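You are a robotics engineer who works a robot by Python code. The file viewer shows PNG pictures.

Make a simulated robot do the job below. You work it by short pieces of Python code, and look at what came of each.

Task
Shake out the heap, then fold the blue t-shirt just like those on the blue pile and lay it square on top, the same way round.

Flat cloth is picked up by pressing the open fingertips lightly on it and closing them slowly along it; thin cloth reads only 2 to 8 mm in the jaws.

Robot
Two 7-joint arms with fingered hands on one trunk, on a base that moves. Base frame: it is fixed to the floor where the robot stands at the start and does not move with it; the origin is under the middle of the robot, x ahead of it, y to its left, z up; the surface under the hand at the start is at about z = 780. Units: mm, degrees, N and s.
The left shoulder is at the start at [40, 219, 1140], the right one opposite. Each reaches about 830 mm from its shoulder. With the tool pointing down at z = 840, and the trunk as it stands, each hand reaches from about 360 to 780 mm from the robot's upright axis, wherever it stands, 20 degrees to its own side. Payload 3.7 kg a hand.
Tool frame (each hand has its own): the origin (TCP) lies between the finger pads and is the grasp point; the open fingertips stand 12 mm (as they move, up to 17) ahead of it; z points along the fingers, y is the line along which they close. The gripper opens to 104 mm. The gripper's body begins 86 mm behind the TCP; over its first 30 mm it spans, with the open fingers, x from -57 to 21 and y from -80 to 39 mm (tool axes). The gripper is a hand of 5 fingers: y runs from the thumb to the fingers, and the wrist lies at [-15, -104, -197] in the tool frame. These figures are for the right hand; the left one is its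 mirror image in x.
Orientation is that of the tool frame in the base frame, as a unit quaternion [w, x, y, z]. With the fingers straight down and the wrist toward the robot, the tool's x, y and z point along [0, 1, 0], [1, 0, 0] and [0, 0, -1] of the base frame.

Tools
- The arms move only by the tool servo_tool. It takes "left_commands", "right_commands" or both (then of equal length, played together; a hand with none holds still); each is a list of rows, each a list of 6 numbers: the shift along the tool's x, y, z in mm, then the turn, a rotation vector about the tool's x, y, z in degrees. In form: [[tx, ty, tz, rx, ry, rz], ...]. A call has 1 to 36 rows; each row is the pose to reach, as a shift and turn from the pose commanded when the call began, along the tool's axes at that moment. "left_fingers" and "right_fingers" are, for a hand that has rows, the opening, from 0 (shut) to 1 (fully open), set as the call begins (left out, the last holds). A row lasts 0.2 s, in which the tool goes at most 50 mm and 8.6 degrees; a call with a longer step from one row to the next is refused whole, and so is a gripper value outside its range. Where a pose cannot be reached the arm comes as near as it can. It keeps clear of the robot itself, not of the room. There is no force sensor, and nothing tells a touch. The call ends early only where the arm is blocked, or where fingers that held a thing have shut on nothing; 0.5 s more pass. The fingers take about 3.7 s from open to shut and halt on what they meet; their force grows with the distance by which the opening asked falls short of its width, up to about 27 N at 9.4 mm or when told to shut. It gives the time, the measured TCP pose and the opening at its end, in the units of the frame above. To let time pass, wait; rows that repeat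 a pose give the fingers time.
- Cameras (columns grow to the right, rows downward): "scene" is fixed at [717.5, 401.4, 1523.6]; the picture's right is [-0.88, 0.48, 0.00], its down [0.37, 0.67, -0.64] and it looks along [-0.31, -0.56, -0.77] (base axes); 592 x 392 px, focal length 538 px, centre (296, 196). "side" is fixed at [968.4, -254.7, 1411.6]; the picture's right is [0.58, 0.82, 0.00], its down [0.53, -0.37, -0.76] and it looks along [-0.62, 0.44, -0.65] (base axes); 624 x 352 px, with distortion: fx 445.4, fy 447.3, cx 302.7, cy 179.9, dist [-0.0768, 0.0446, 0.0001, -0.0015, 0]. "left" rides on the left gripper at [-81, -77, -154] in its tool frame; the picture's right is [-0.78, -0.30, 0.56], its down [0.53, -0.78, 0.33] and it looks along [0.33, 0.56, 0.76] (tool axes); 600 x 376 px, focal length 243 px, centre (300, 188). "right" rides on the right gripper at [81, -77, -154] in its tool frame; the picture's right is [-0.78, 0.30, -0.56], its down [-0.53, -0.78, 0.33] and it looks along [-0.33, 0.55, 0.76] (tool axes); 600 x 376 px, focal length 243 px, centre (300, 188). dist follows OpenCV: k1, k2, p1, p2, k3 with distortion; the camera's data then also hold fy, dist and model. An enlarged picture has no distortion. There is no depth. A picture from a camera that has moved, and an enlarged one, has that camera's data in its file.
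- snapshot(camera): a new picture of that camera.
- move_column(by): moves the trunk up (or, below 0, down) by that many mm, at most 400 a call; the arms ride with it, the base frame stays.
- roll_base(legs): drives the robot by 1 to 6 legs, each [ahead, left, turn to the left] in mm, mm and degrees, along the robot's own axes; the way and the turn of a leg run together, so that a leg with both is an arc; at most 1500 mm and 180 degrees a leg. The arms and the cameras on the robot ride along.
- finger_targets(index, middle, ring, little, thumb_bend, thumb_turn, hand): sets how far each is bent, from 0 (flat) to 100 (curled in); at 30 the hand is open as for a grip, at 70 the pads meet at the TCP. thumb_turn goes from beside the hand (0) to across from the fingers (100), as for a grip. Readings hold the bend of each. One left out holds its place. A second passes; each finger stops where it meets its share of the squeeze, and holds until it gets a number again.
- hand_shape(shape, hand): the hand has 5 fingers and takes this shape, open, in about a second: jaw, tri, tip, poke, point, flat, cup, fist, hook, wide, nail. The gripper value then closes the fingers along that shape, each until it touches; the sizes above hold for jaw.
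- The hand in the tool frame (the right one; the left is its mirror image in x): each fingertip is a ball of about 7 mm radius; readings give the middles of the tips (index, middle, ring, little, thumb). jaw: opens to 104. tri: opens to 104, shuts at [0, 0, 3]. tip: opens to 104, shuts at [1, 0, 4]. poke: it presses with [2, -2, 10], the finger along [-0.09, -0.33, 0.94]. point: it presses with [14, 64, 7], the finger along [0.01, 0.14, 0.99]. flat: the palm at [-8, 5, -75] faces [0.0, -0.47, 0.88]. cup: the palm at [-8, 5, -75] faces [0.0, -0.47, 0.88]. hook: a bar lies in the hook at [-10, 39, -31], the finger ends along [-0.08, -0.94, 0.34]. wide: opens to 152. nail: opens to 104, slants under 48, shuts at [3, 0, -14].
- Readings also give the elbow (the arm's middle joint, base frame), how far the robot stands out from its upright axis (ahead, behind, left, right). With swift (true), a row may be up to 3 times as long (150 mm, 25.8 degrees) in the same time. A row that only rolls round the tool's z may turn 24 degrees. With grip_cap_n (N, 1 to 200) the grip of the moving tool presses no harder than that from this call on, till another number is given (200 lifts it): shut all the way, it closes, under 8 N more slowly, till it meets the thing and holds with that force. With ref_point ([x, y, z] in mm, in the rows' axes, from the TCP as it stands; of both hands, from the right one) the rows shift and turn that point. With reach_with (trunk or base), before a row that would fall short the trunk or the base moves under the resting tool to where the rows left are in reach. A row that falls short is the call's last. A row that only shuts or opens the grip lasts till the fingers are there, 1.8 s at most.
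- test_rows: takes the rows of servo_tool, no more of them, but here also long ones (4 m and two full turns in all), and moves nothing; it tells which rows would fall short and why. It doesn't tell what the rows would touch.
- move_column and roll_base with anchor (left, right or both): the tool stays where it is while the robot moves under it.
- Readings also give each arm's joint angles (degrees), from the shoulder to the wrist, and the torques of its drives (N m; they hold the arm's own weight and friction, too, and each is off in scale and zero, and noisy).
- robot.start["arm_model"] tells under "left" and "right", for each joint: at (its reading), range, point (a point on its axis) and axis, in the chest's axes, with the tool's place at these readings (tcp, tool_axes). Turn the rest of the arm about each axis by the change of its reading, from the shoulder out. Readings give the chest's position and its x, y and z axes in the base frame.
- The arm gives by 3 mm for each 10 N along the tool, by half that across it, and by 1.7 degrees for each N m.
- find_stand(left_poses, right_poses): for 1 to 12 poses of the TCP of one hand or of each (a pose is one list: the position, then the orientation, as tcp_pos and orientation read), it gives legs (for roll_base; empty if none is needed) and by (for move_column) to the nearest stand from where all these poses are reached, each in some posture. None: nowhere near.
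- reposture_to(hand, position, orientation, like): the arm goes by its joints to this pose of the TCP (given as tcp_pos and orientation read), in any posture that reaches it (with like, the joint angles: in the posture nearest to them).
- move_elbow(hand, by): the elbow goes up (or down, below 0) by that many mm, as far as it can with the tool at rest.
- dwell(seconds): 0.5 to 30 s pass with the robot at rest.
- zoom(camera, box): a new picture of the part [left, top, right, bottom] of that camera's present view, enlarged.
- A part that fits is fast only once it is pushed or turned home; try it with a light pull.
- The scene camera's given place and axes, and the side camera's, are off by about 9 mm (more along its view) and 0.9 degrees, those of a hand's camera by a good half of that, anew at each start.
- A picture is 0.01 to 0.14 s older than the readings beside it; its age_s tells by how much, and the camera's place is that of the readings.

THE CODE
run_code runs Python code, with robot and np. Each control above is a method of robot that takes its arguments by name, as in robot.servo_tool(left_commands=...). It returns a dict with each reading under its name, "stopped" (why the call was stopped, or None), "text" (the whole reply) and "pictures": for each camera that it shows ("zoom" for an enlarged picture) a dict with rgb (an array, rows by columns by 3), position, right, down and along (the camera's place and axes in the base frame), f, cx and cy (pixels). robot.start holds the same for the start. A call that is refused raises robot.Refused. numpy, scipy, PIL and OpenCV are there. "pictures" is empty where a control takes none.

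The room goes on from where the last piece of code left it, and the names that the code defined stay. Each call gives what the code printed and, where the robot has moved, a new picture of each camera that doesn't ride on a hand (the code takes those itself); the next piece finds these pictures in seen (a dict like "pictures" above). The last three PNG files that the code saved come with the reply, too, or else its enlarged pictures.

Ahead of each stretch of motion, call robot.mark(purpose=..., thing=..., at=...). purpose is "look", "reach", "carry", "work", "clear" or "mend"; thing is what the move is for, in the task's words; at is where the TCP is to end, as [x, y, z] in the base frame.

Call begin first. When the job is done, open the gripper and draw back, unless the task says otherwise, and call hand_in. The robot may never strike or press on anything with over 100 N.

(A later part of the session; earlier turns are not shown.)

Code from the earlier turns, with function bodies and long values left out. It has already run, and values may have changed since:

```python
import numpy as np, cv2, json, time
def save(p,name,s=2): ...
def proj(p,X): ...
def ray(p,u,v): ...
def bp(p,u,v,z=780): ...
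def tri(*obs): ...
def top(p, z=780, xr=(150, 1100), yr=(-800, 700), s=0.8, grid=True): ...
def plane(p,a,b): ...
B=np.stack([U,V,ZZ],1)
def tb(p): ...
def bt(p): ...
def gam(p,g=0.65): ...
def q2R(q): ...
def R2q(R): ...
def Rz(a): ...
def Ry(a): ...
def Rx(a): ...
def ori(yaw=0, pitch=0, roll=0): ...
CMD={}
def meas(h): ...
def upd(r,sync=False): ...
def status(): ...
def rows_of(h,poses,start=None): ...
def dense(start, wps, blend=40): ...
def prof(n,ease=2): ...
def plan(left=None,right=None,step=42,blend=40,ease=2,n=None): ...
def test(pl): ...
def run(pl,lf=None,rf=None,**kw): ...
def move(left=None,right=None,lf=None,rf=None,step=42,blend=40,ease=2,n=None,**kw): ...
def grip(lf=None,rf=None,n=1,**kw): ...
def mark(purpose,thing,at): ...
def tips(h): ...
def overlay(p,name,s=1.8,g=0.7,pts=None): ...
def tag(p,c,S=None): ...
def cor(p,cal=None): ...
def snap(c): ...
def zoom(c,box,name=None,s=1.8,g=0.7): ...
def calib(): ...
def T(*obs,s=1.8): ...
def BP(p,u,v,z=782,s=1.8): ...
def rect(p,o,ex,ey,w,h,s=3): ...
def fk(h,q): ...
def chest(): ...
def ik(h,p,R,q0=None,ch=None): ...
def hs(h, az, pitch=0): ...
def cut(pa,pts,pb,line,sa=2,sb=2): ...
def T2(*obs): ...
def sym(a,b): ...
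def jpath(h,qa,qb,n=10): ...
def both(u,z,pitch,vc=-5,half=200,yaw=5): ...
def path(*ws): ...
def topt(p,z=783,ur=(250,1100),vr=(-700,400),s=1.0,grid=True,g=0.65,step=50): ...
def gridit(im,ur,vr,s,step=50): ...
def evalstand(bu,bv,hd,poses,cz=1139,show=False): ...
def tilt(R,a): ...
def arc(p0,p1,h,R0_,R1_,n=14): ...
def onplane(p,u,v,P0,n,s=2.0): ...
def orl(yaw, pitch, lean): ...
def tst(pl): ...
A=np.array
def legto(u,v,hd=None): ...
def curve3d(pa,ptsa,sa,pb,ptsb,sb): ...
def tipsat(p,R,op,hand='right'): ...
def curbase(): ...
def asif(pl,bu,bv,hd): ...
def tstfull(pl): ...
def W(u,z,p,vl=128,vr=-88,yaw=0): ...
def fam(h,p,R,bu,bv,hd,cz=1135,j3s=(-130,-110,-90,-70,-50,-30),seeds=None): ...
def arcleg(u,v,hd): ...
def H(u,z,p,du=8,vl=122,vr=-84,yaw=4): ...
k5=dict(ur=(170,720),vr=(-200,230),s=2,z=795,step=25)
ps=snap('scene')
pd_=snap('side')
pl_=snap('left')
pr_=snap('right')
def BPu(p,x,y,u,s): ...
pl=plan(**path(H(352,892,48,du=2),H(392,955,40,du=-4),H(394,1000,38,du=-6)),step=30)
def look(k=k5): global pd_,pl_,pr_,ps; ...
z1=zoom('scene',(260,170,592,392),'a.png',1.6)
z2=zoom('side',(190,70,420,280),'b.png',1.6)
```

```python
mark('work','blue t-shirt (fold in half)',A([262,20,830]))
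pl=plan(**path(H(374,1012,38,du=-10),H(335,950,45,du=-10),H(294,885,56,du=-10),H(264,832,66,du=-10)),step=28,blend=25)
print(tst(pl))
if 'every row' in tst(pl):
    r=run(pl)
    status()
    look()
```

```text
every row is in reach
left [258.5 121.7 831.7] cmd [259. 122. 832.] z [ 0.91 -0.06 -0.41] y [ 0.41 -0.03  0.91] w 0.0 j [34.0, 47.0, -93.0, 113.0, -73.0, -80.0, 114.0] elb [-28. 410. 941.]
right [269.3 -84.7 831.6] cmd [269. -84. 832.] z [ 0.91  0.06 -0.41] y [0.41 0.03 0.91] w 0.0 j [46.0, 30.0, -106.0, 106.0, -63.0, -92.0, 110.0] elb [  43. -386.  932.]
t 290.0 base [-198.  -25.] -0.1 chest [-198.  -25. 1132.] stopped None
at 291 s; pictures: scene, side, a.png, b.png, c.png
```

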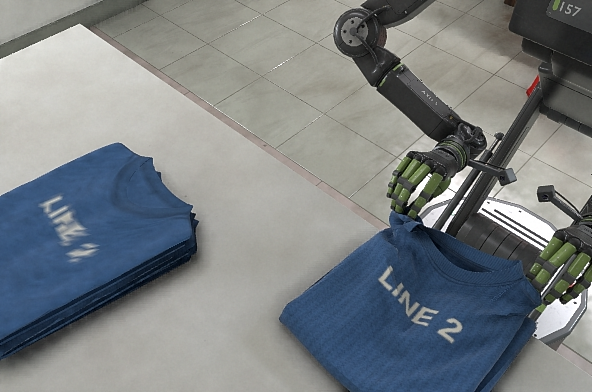

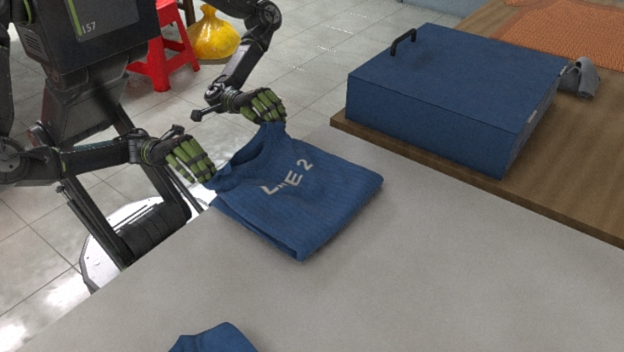

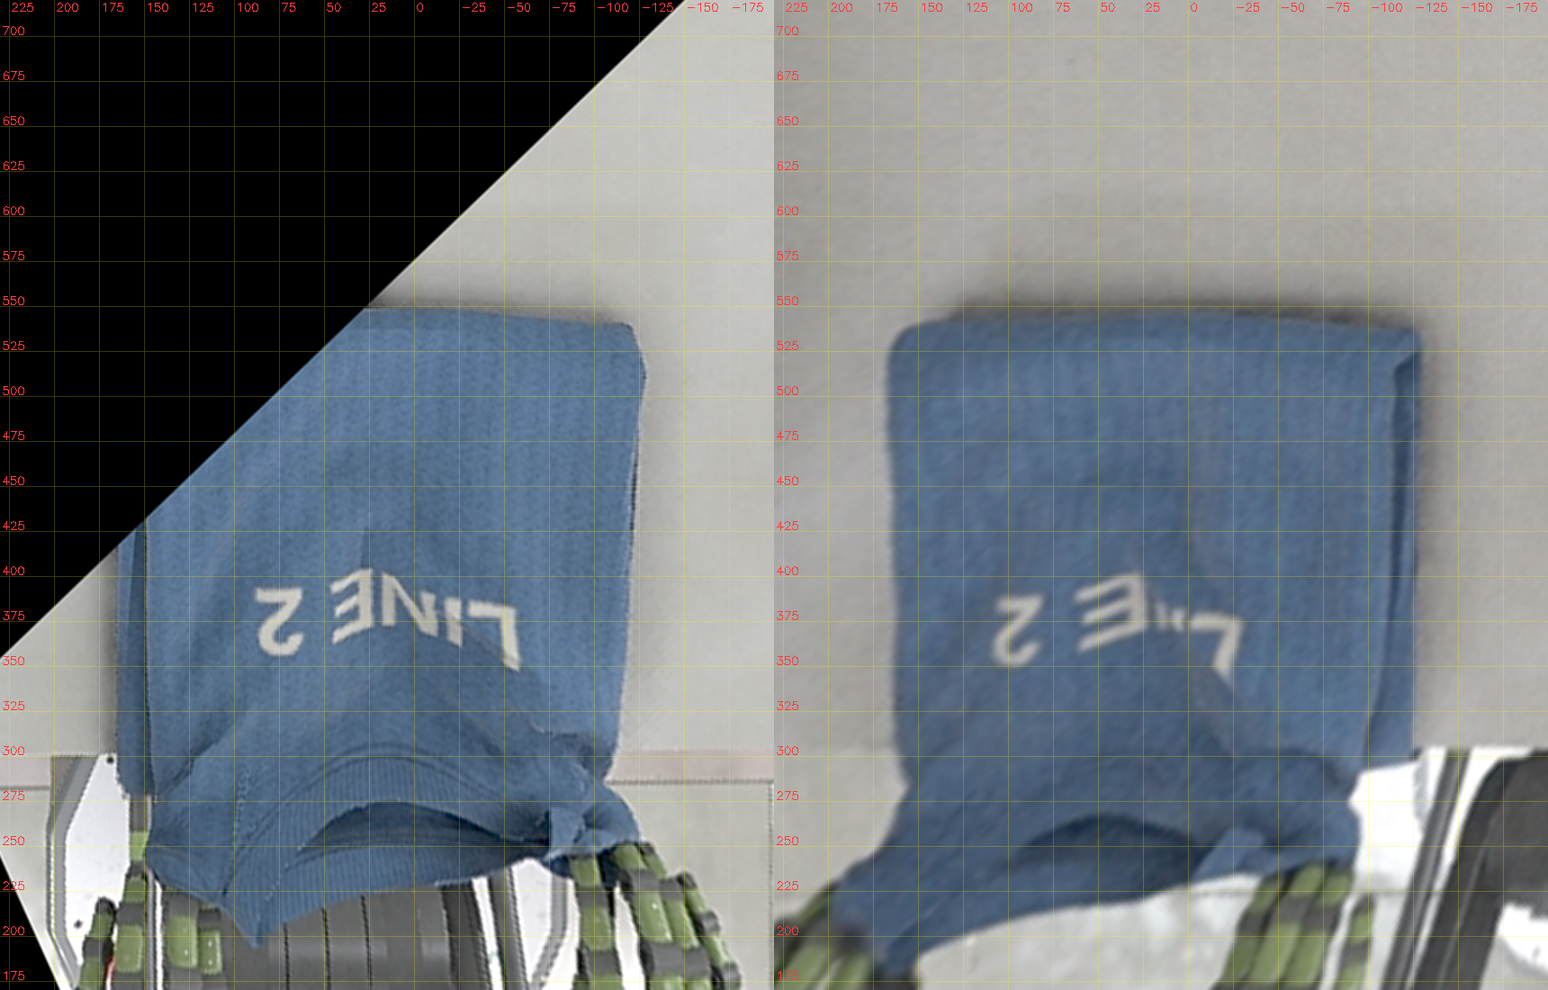

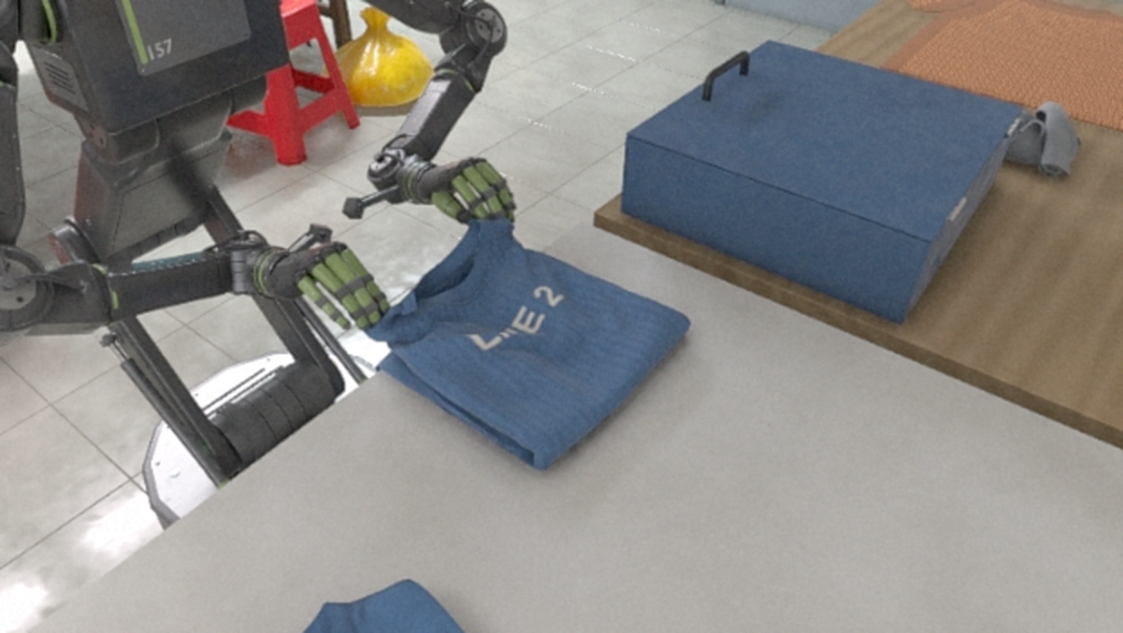

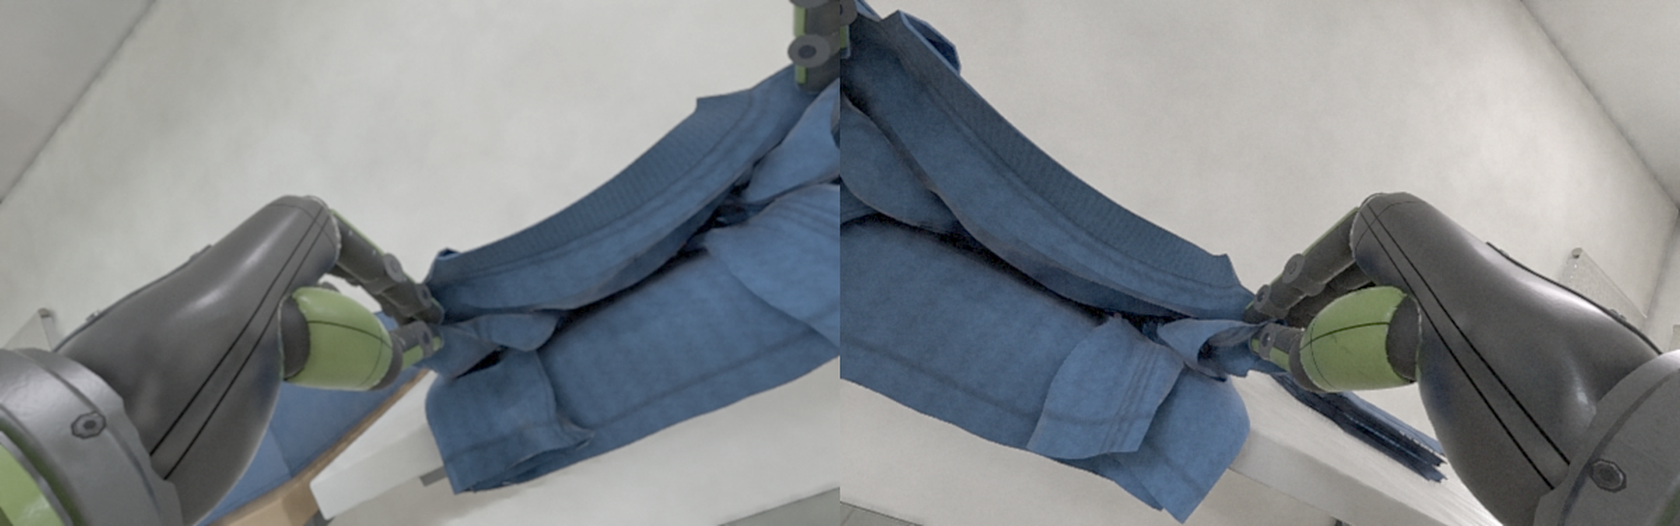

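```python
zl=zoom('left',(250,190,500,376),'a.png',2.0,0.6)
zr=zoom('right',(100,190,350,376),'b.png',2.0,0.6)
for nm,p,pts in(('L',pl_,[(455,492),(520,485),(590,455),(700,415),(836,358)]),('R',pr_,[(2,381),(100,422),(188,450),(305,505),(343,523)])):
    print(nm,bt(p['position']).round())
    for u in(250,270,290):
        print(u,[BPu(p,x,y,u,1.4).round().tolist() for x,y in pts])
print('table edge',[BPu(pl_,x,y,297,1.4).round().tolist() for x,y in [(312,482),(328,518),(425,430),(440,466)]])
print('table edge',[BPu(pr_,x,y,297,1.4).round().tolist() for x,y in [(411,425),(392,468),(500,480),(495,524)]])
```

```text
L [ 85.  53. 825.]
250 [[250.0, 147.0, 753.0], [250.0, 116.0, 744.0], [250.0, 80.0, 745.0], [250.0, 35.0, 743.0], [250.0, -13.0, 743.0]]
270 [[270.0, 158.0, 744.0], [270.0, 123.0, 735.0], [270.0, 84.0, 735.0], [270.0, 32.0, 733.0], [270.0, -21.0, 733.0]]
290 [[290.0, 170.0, 735.0], [290.0, 131.0, 725.0], [290.0, 87.0, 725.0], [290.0, 30.0, 723.0], [290.0, -30.0, 723.0]]
R [ 97. -15. 824.]
250 [[250.0, 43.0, 744.0], [250.0, 12.0, 743.0], [250.0, -18.0, 745.0], [250.0, -70.0, 742.0], [250.0, -90.0, 741.0]]
270 [[270.0, 51.0, 734.0], [270.0, 16.0, 733.0], [270.0, -19.0, 735.0], [270.0, -77.0, 732.0], [270.0, -99.0, 730.0]]
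290 [[290.0, 59.0, 723.0], [290.0, 19.0, 722.0], [290.0, -19.0, 725.0], [290.0, -85.0, 721.0], [290.0, -109.0, 719.0]]
table edge [[297.0, 273.0, 777.0], [297.0, 274.0, 750.0], [297.0, 171.0, 773.0], [297.0, 174.0, 750.0]]
table edge [[297.0, -121.0, 779.0], [297.0, -123.0, 752.0], [297.0, -198.0, 773.0], [297.0, -210.0, 747.0]]
at 291 s; pictures: a.png, b.png
```

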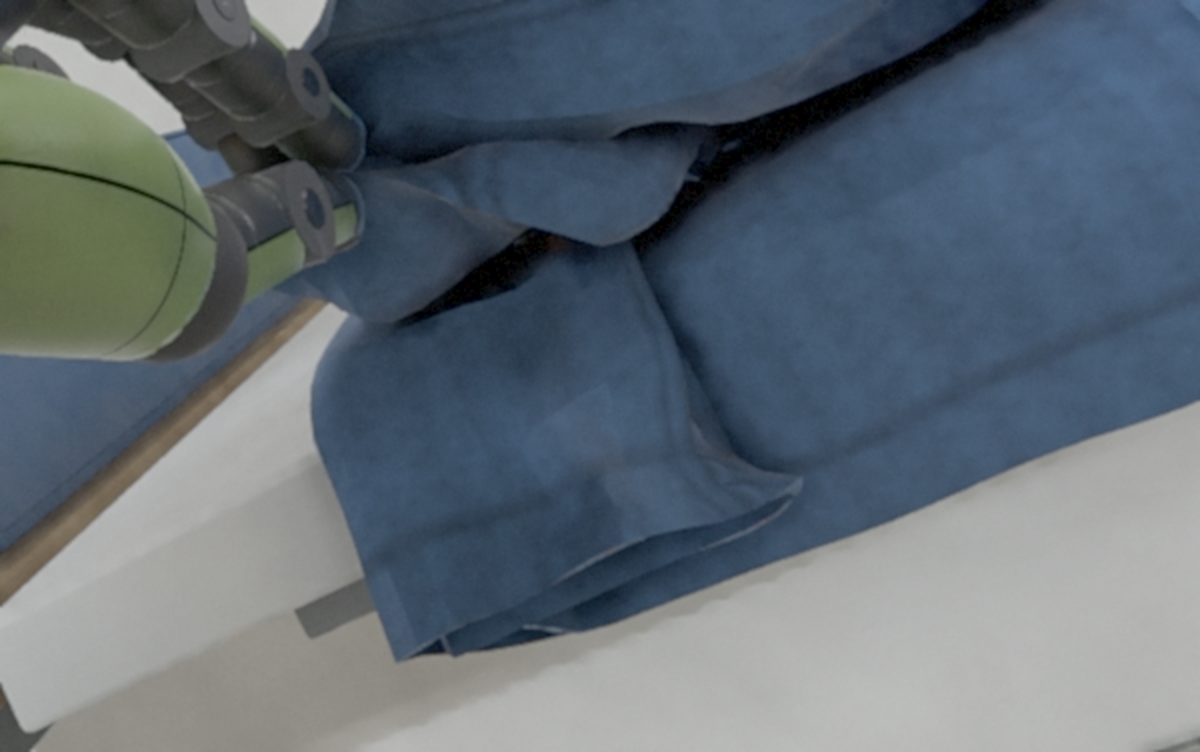

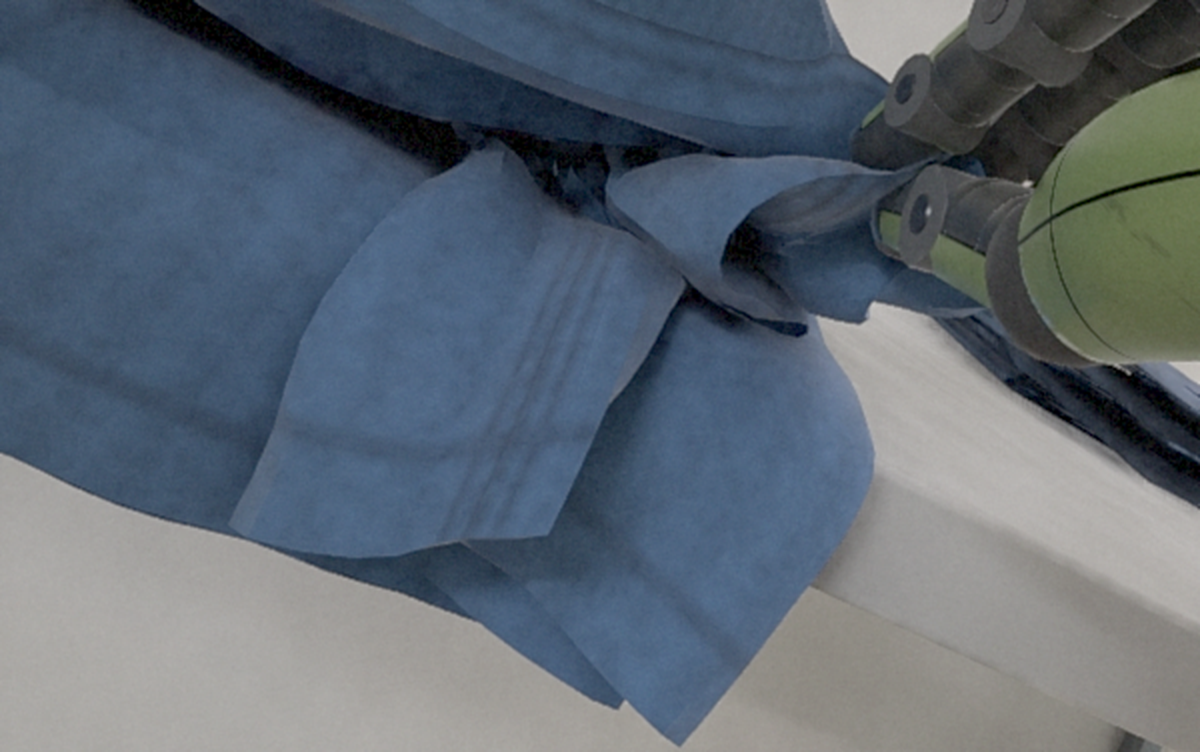

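```python
def H2(u,z,p,vl=105,vr=-65,yaw=0,du=0): return H(u,z,p,du=du,vl=vl,vr=vr,yaw=yaw)
p1=plan(**path(H(259,812,68,du=-10)),n=3)
sv=dict(CMD)
def chain(*pls):
    return {h:sum([p[h] for p in pls],[]) for h in pls[0]}
def planfrom(prev,**kw):
    sv=dict(CMD)
    for h in prev: CMD[h]=prev[h][-1]
    try: return plan(**kw)
    finally: CMD.update(sv)
p2=planfrom(p1,**path(H(256,810,68,du=-10)),n=3)
p3=planfrom(p2,**path(H(222,806,66,du=-6),H(225,880,52,du=0),H2(380,885,18),H2(455,850,6)),step=42,blend=35)
p4=planfrom(p3,**path(H2(465,794,4),H2(495,794,4),H2(480,860,12),H(240,870,52,du=0),H(232,780,72,du=0),H(288,778,74,du=0)),step=50,blend=5)
print([len(p['left']) for p in(p1,p2,p3,p4)])
allp=chain(p1,p2,p3,p4)
sub={h:v[::2]+[v[-1]] for h,v in allp.items()}
print(len(sub['left'])); print(tstfull(sub))
```

```text
[3, 3, 12, 14]
17
every row is in reach
left fingertips at the last pose, as now bent (base frame): [[247.0, 195.0, 781.0], [244.0, 208.0, 781.0], [233.0, 228.0, 778.0], [219.0, 240.0, 784.0], [241.0, 200.0, 771.0]]
right fingertips at the last pose, as now bent (base frame): [[302.0, 12.0, 779.0], [311.0, -7.0, 780.0], [310.0, -22.0, 778.0], [305.0, -41.0, 783.0], [302.0, 1.0, 771.0]]
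at 291 s; pictures: scene, side
```

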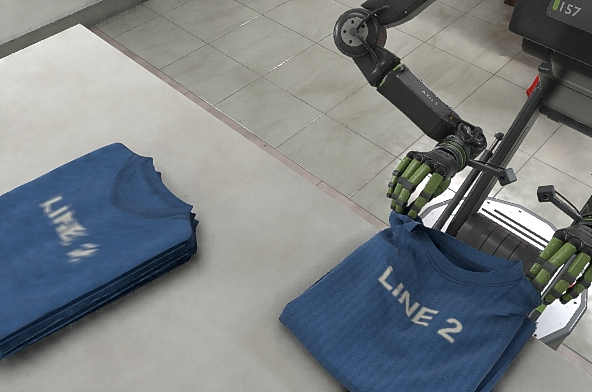

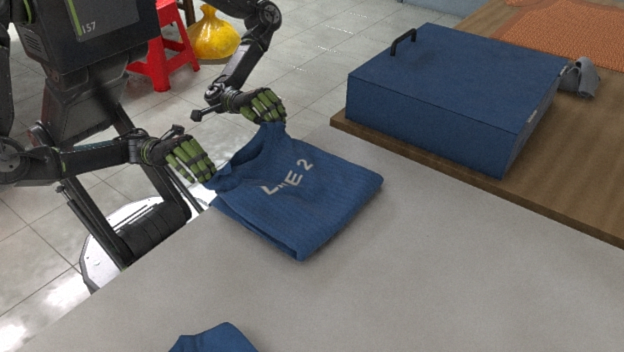

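```python
mark('work','blue t-shirt (fold in half)',A([259,20,812]))
r=run(p1)
mark('reach','blue t-shirt (slide it back from the table edge)',A([455,20,850]))
p2=plan(**path(H(256,810,68,du=-10)),n=2)
p3=planfrom(p2,**path(H(218,806,66,du=-6),H(222,882,52,du=0),H(380,885,18,du=0),H(455,848,5,du=0)),step=42,blend=30)
pl=chain(p2,p3); print(tst(pl))
r=run(pl,0.32,0.32)
status(); look()
```

```text
every row is in reach
left [454.8 122.4 847.8] cmd [455. 122. 848.] z [ 0.09 -0.   -1.  ] y [ 0.99 -0.07  0.09] w 35.5 j [73.0, 31.0, -80.0, 77.0, 44.0, -58.0, 51.0] elb [ 112.  339. 1053.]
right [455.4 -84.7 847.4] cmd [455. -84. 848.] z [ 0.08  0.01 -1.  ] y [0.99 0.07 0.08] w 34.5 j [73.0, 18.0, -79.0, 71.0, 39.0, -63.0, 56.0] elb [ 135. -326. 1045.]
t 295.7 base [-198.  -25.] -0.1 chest [-195.  -26. 1133.] stopped None
at 296 s; pictures: scene, side, a.png, b.png, c.png
```

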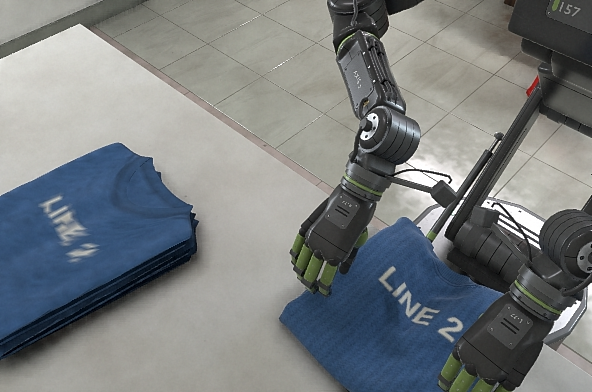

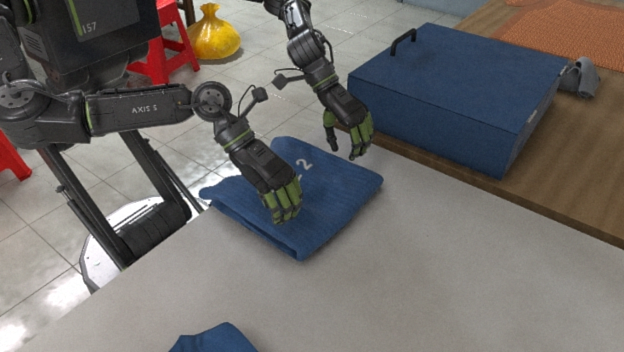

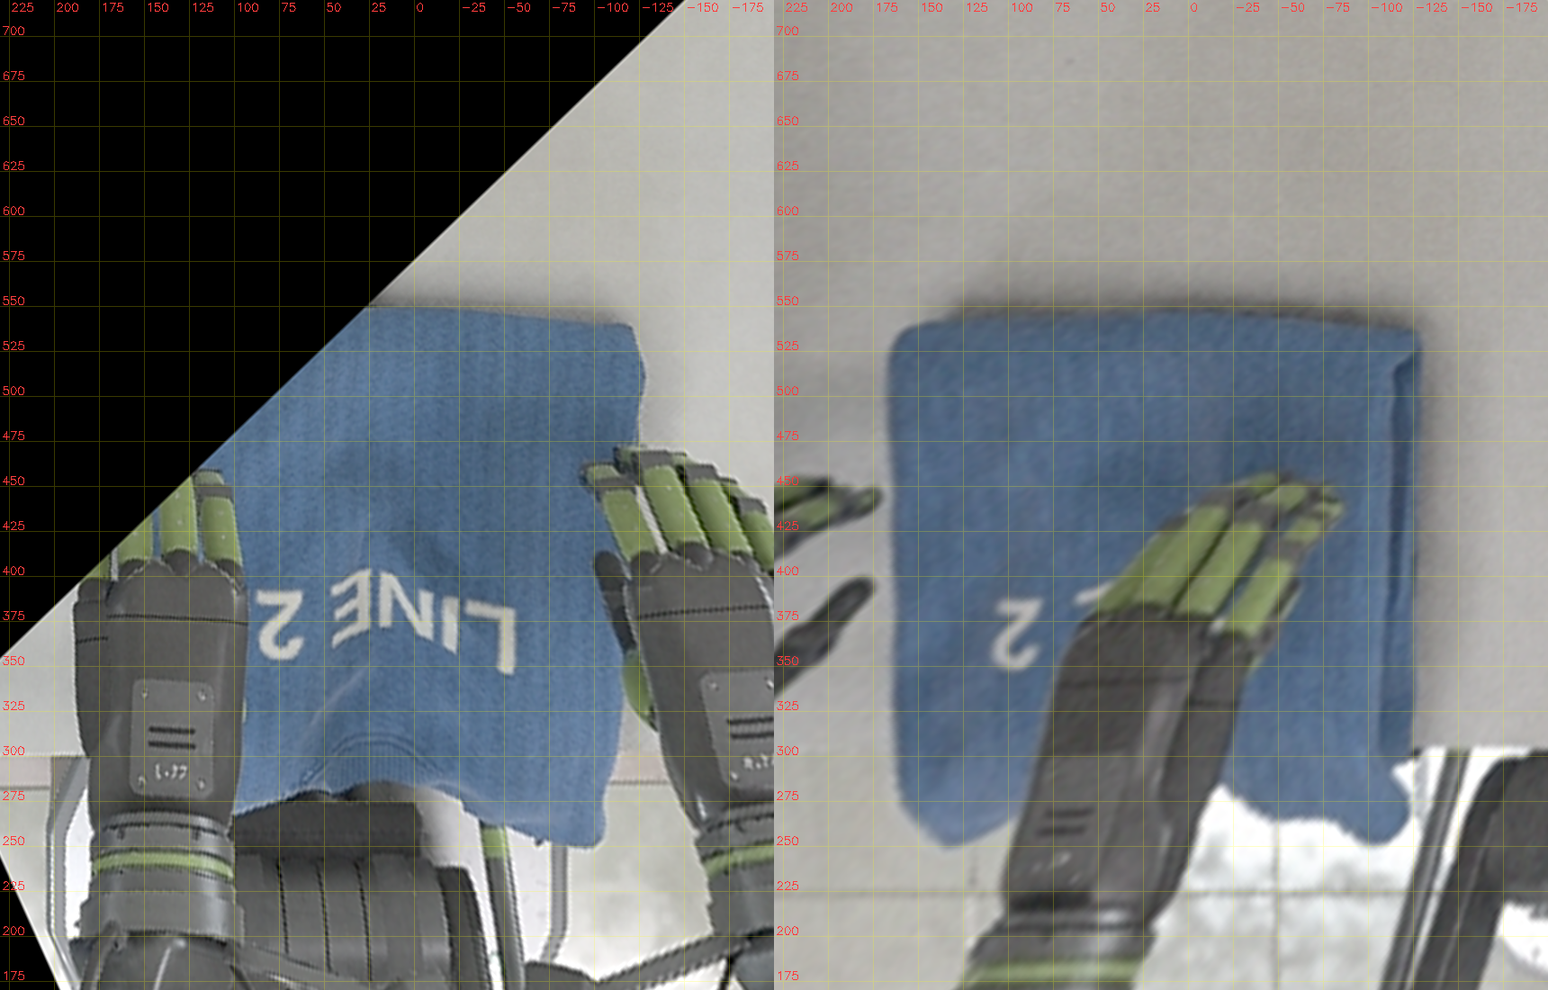

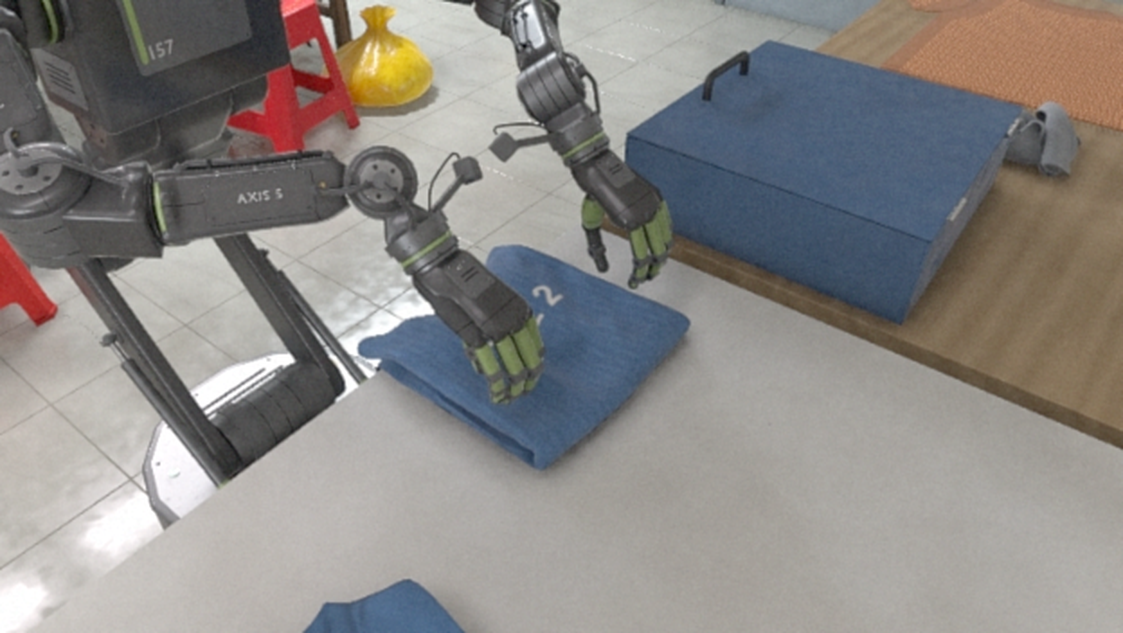

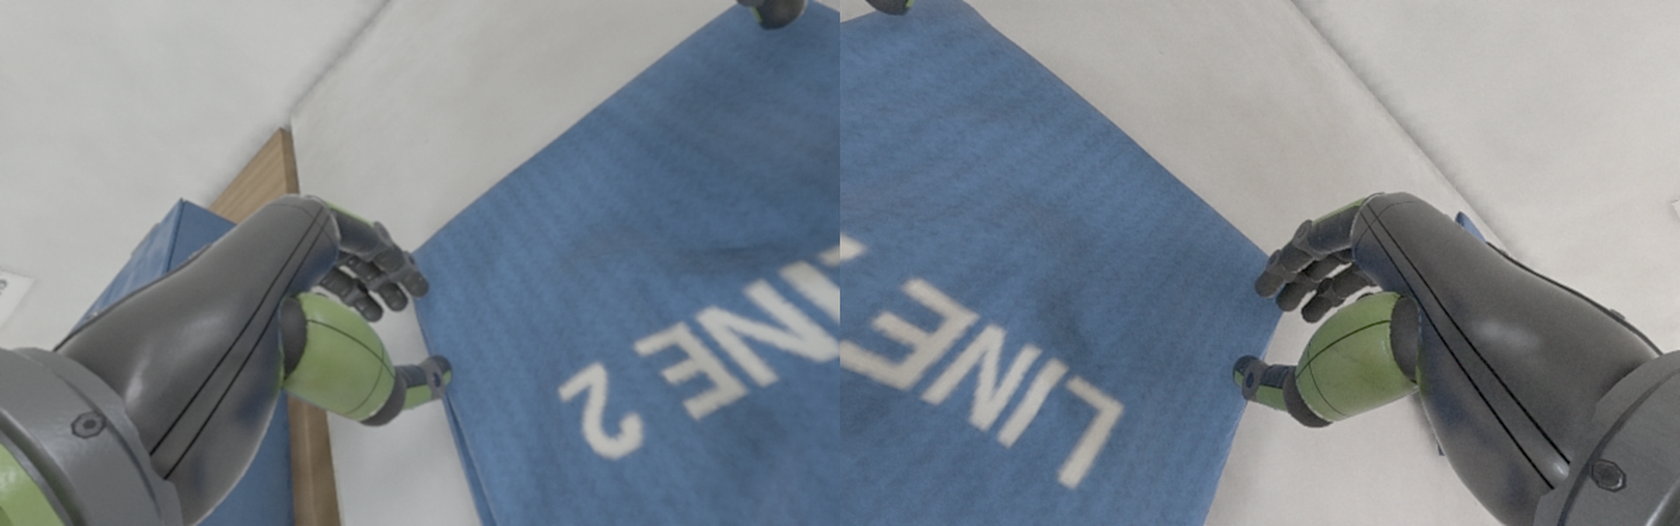

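```python
mark('work','blue t-shirt (slide it back from the table edge)',A([495,20,795]))
k=dict(du=0,vl=119,vr=-81)
p1=plan(**path(H(465,795,3,**k)),step=22)
p2=planfrom(p1,**path(H(495,795,3,**k)),n=4)
pl=chain(p1,p2); print(tst(pl))
r=run(pl)
status(); look()
for h in('left','right'): print(h,(tips(h)@B).round(0))
```

```text
every row is in reach
left [494.1 118.5 798.5] cmd [495. 119. 795.] z [ 0.05 -0.   -1.  ] y [ 1.   -0.07  0.05] w 25.5 j [70.0, 21.0, -79.0, 55.0, 48.0, -49.0, 40.0] elb [ 129.  287. 1034.]
right [494.8 -80.4 799.6] cmd [495. -81. 795.] z [ 0.05  0.   -1.  ] y [1.   0.07 0.05] w 32.8 j [71.0, 8.0, -78.0, 47.0, 42.0, -52.0, 45.0] elb [ 141. -269. 1032.]
t 297.8 base [-198.  -25.] -0.1 chest [-198.  -25. 1132.] stopped None
left [[513. 111. 796.]
 [515. 128. 797.]
 [511. 144. 800.]
 [514. 161. 811.]
 [473. 120. 794.]]
right [[ 517.  -73.  796.]
 [ 520.  -90.  797.]
 [ 521. -107.  801.]
 [ 524. -122.  813.]
 [ 470.  -82.  795.]]
at 298 s; pictures: scene, side, a.png, b.png, c.png
```

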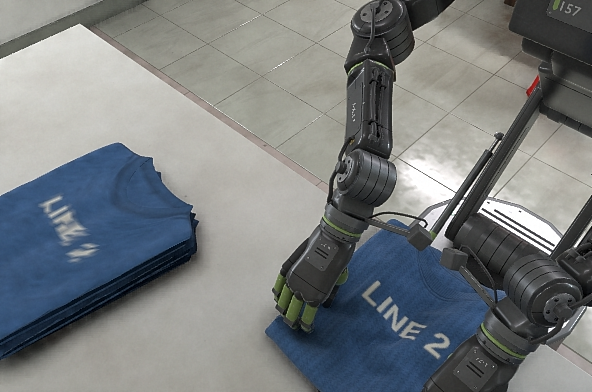

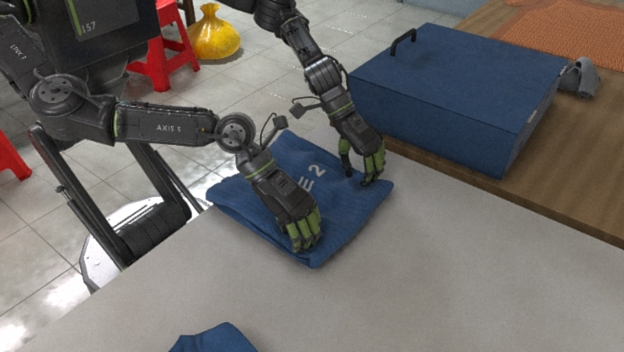

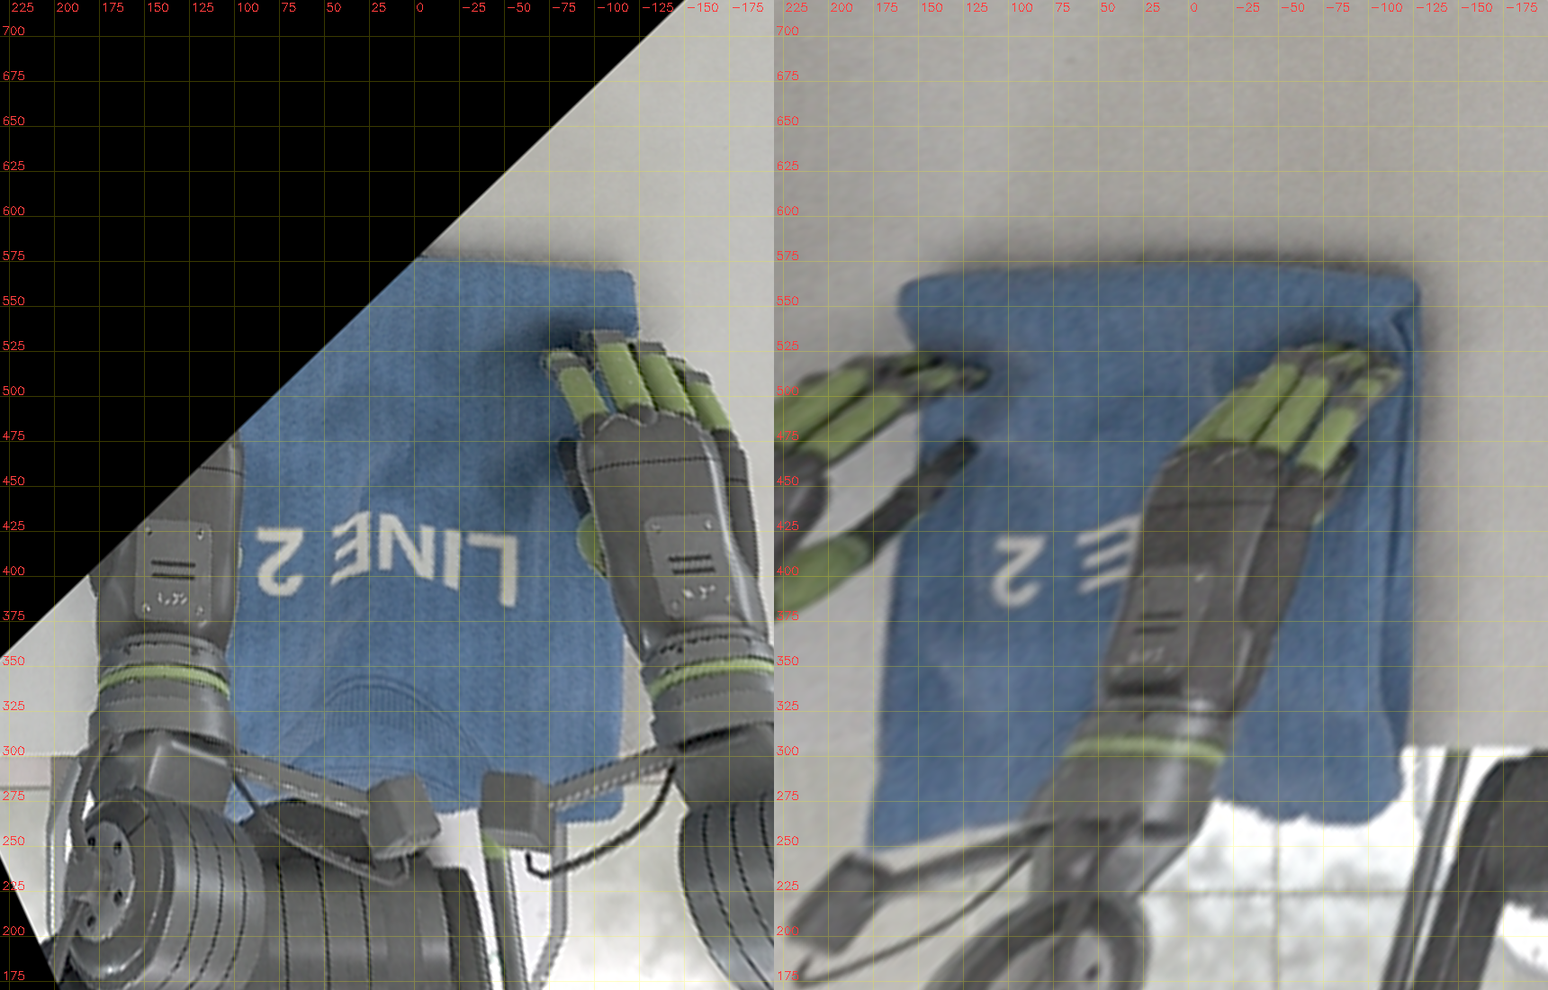

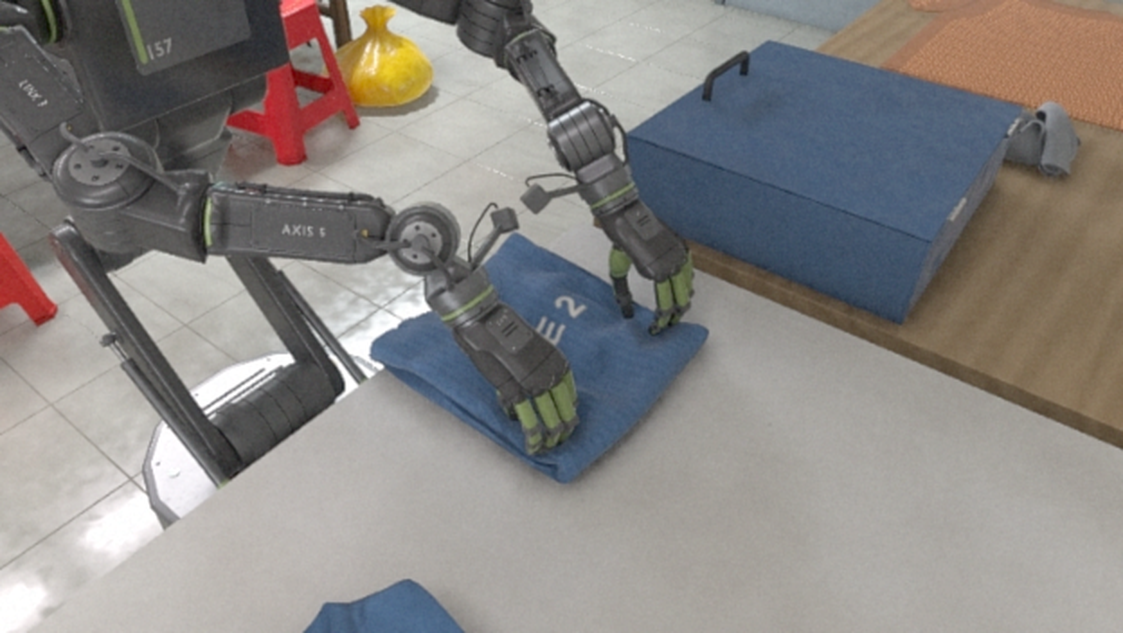

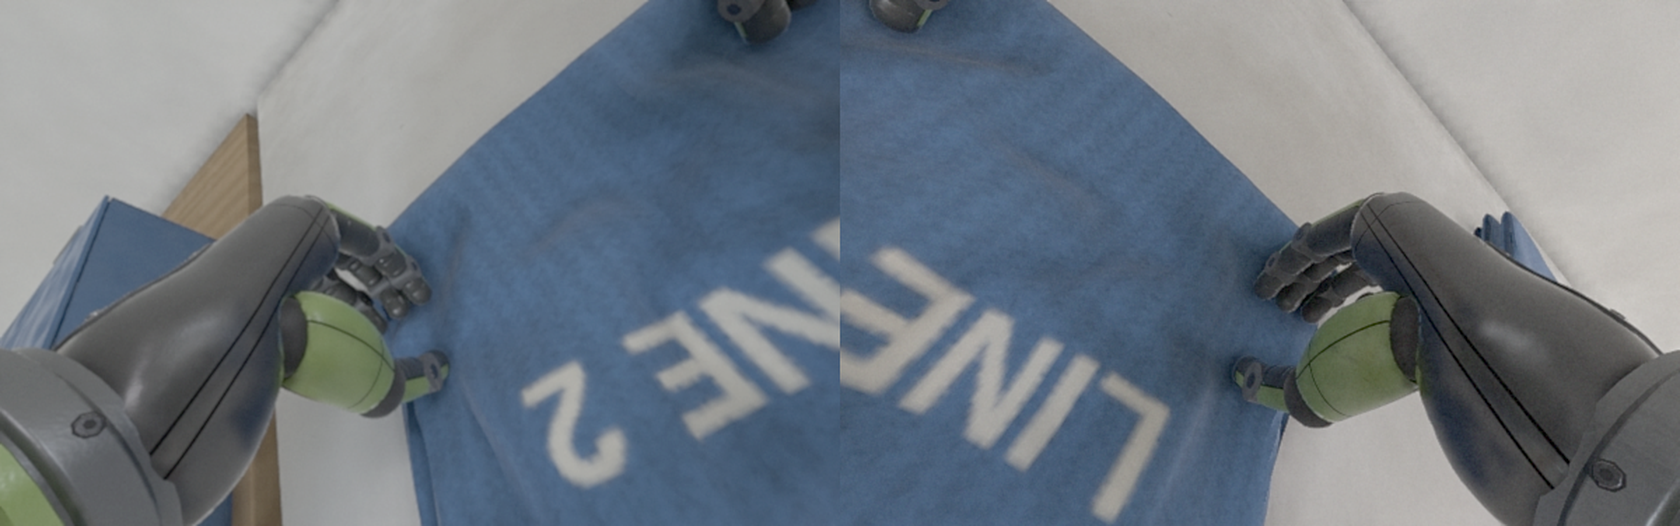

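```python
mark('reach','blue t-shirt (near corners, all layers)',A([212,20,772]))
k=dict(du=0,vl=124,vr=-84)
pl=plan(**path(H(488,850,6,**k),H(380,890,22,**k),H(215,880,55,**k),H(205,772,74,**k)),step=46,blend=45)
print(tst(pl))
if 'every row' in tst(pl):
    r=run(pl,0.65,0.65)
    status(); look()
    save(gam(pl_,0.55),'b.png',2.4); save(gam(pr_,0.55),'c.png',2.4)
    for h in('left','right'): print(h,(tips(h)@B).round(0))
```

```text
every row is in reach
left [203.5 123.9 773. ] cmd [205. 124. 772.] z [ 0.96 -0.07 -0.27] y [ 0.27 -0.02  0.96] w 65.5 j [25.0, 41.0, -98.0, 98.0, -90.0, -92.0, 125.0] elb [-52. 386. 903.]
right [204.3 -85.  771.2] cmd [205. -84. 772.] z [ 0.96  0.07 -0.27] y [0.27 0.02 0.96] w 70.0 j [31.0, 26.0, -106.0, 92.0, -83.0, -98.0, 117.0] elb [ -13. -366.  878.]
t 301.9 base [-198.  -25.] -0.1 chest [-199.  -25. 1131.] stopped None
left [[218. 117. 811.]
 [219. 134. 812.]
 [216. 151. 812.]
 [206. 166. 818.]
 [195. 125. 733.]]
right [[ 219.  -78.  810.]
 [ 221.  -95.  810.]
 [ 218. -112.  811.]
 [ 207. -126.  815.]
 [ 196.  -86.  730.]]
at 302 s; pictures: scene, side, a.png, b.png, c.png
```

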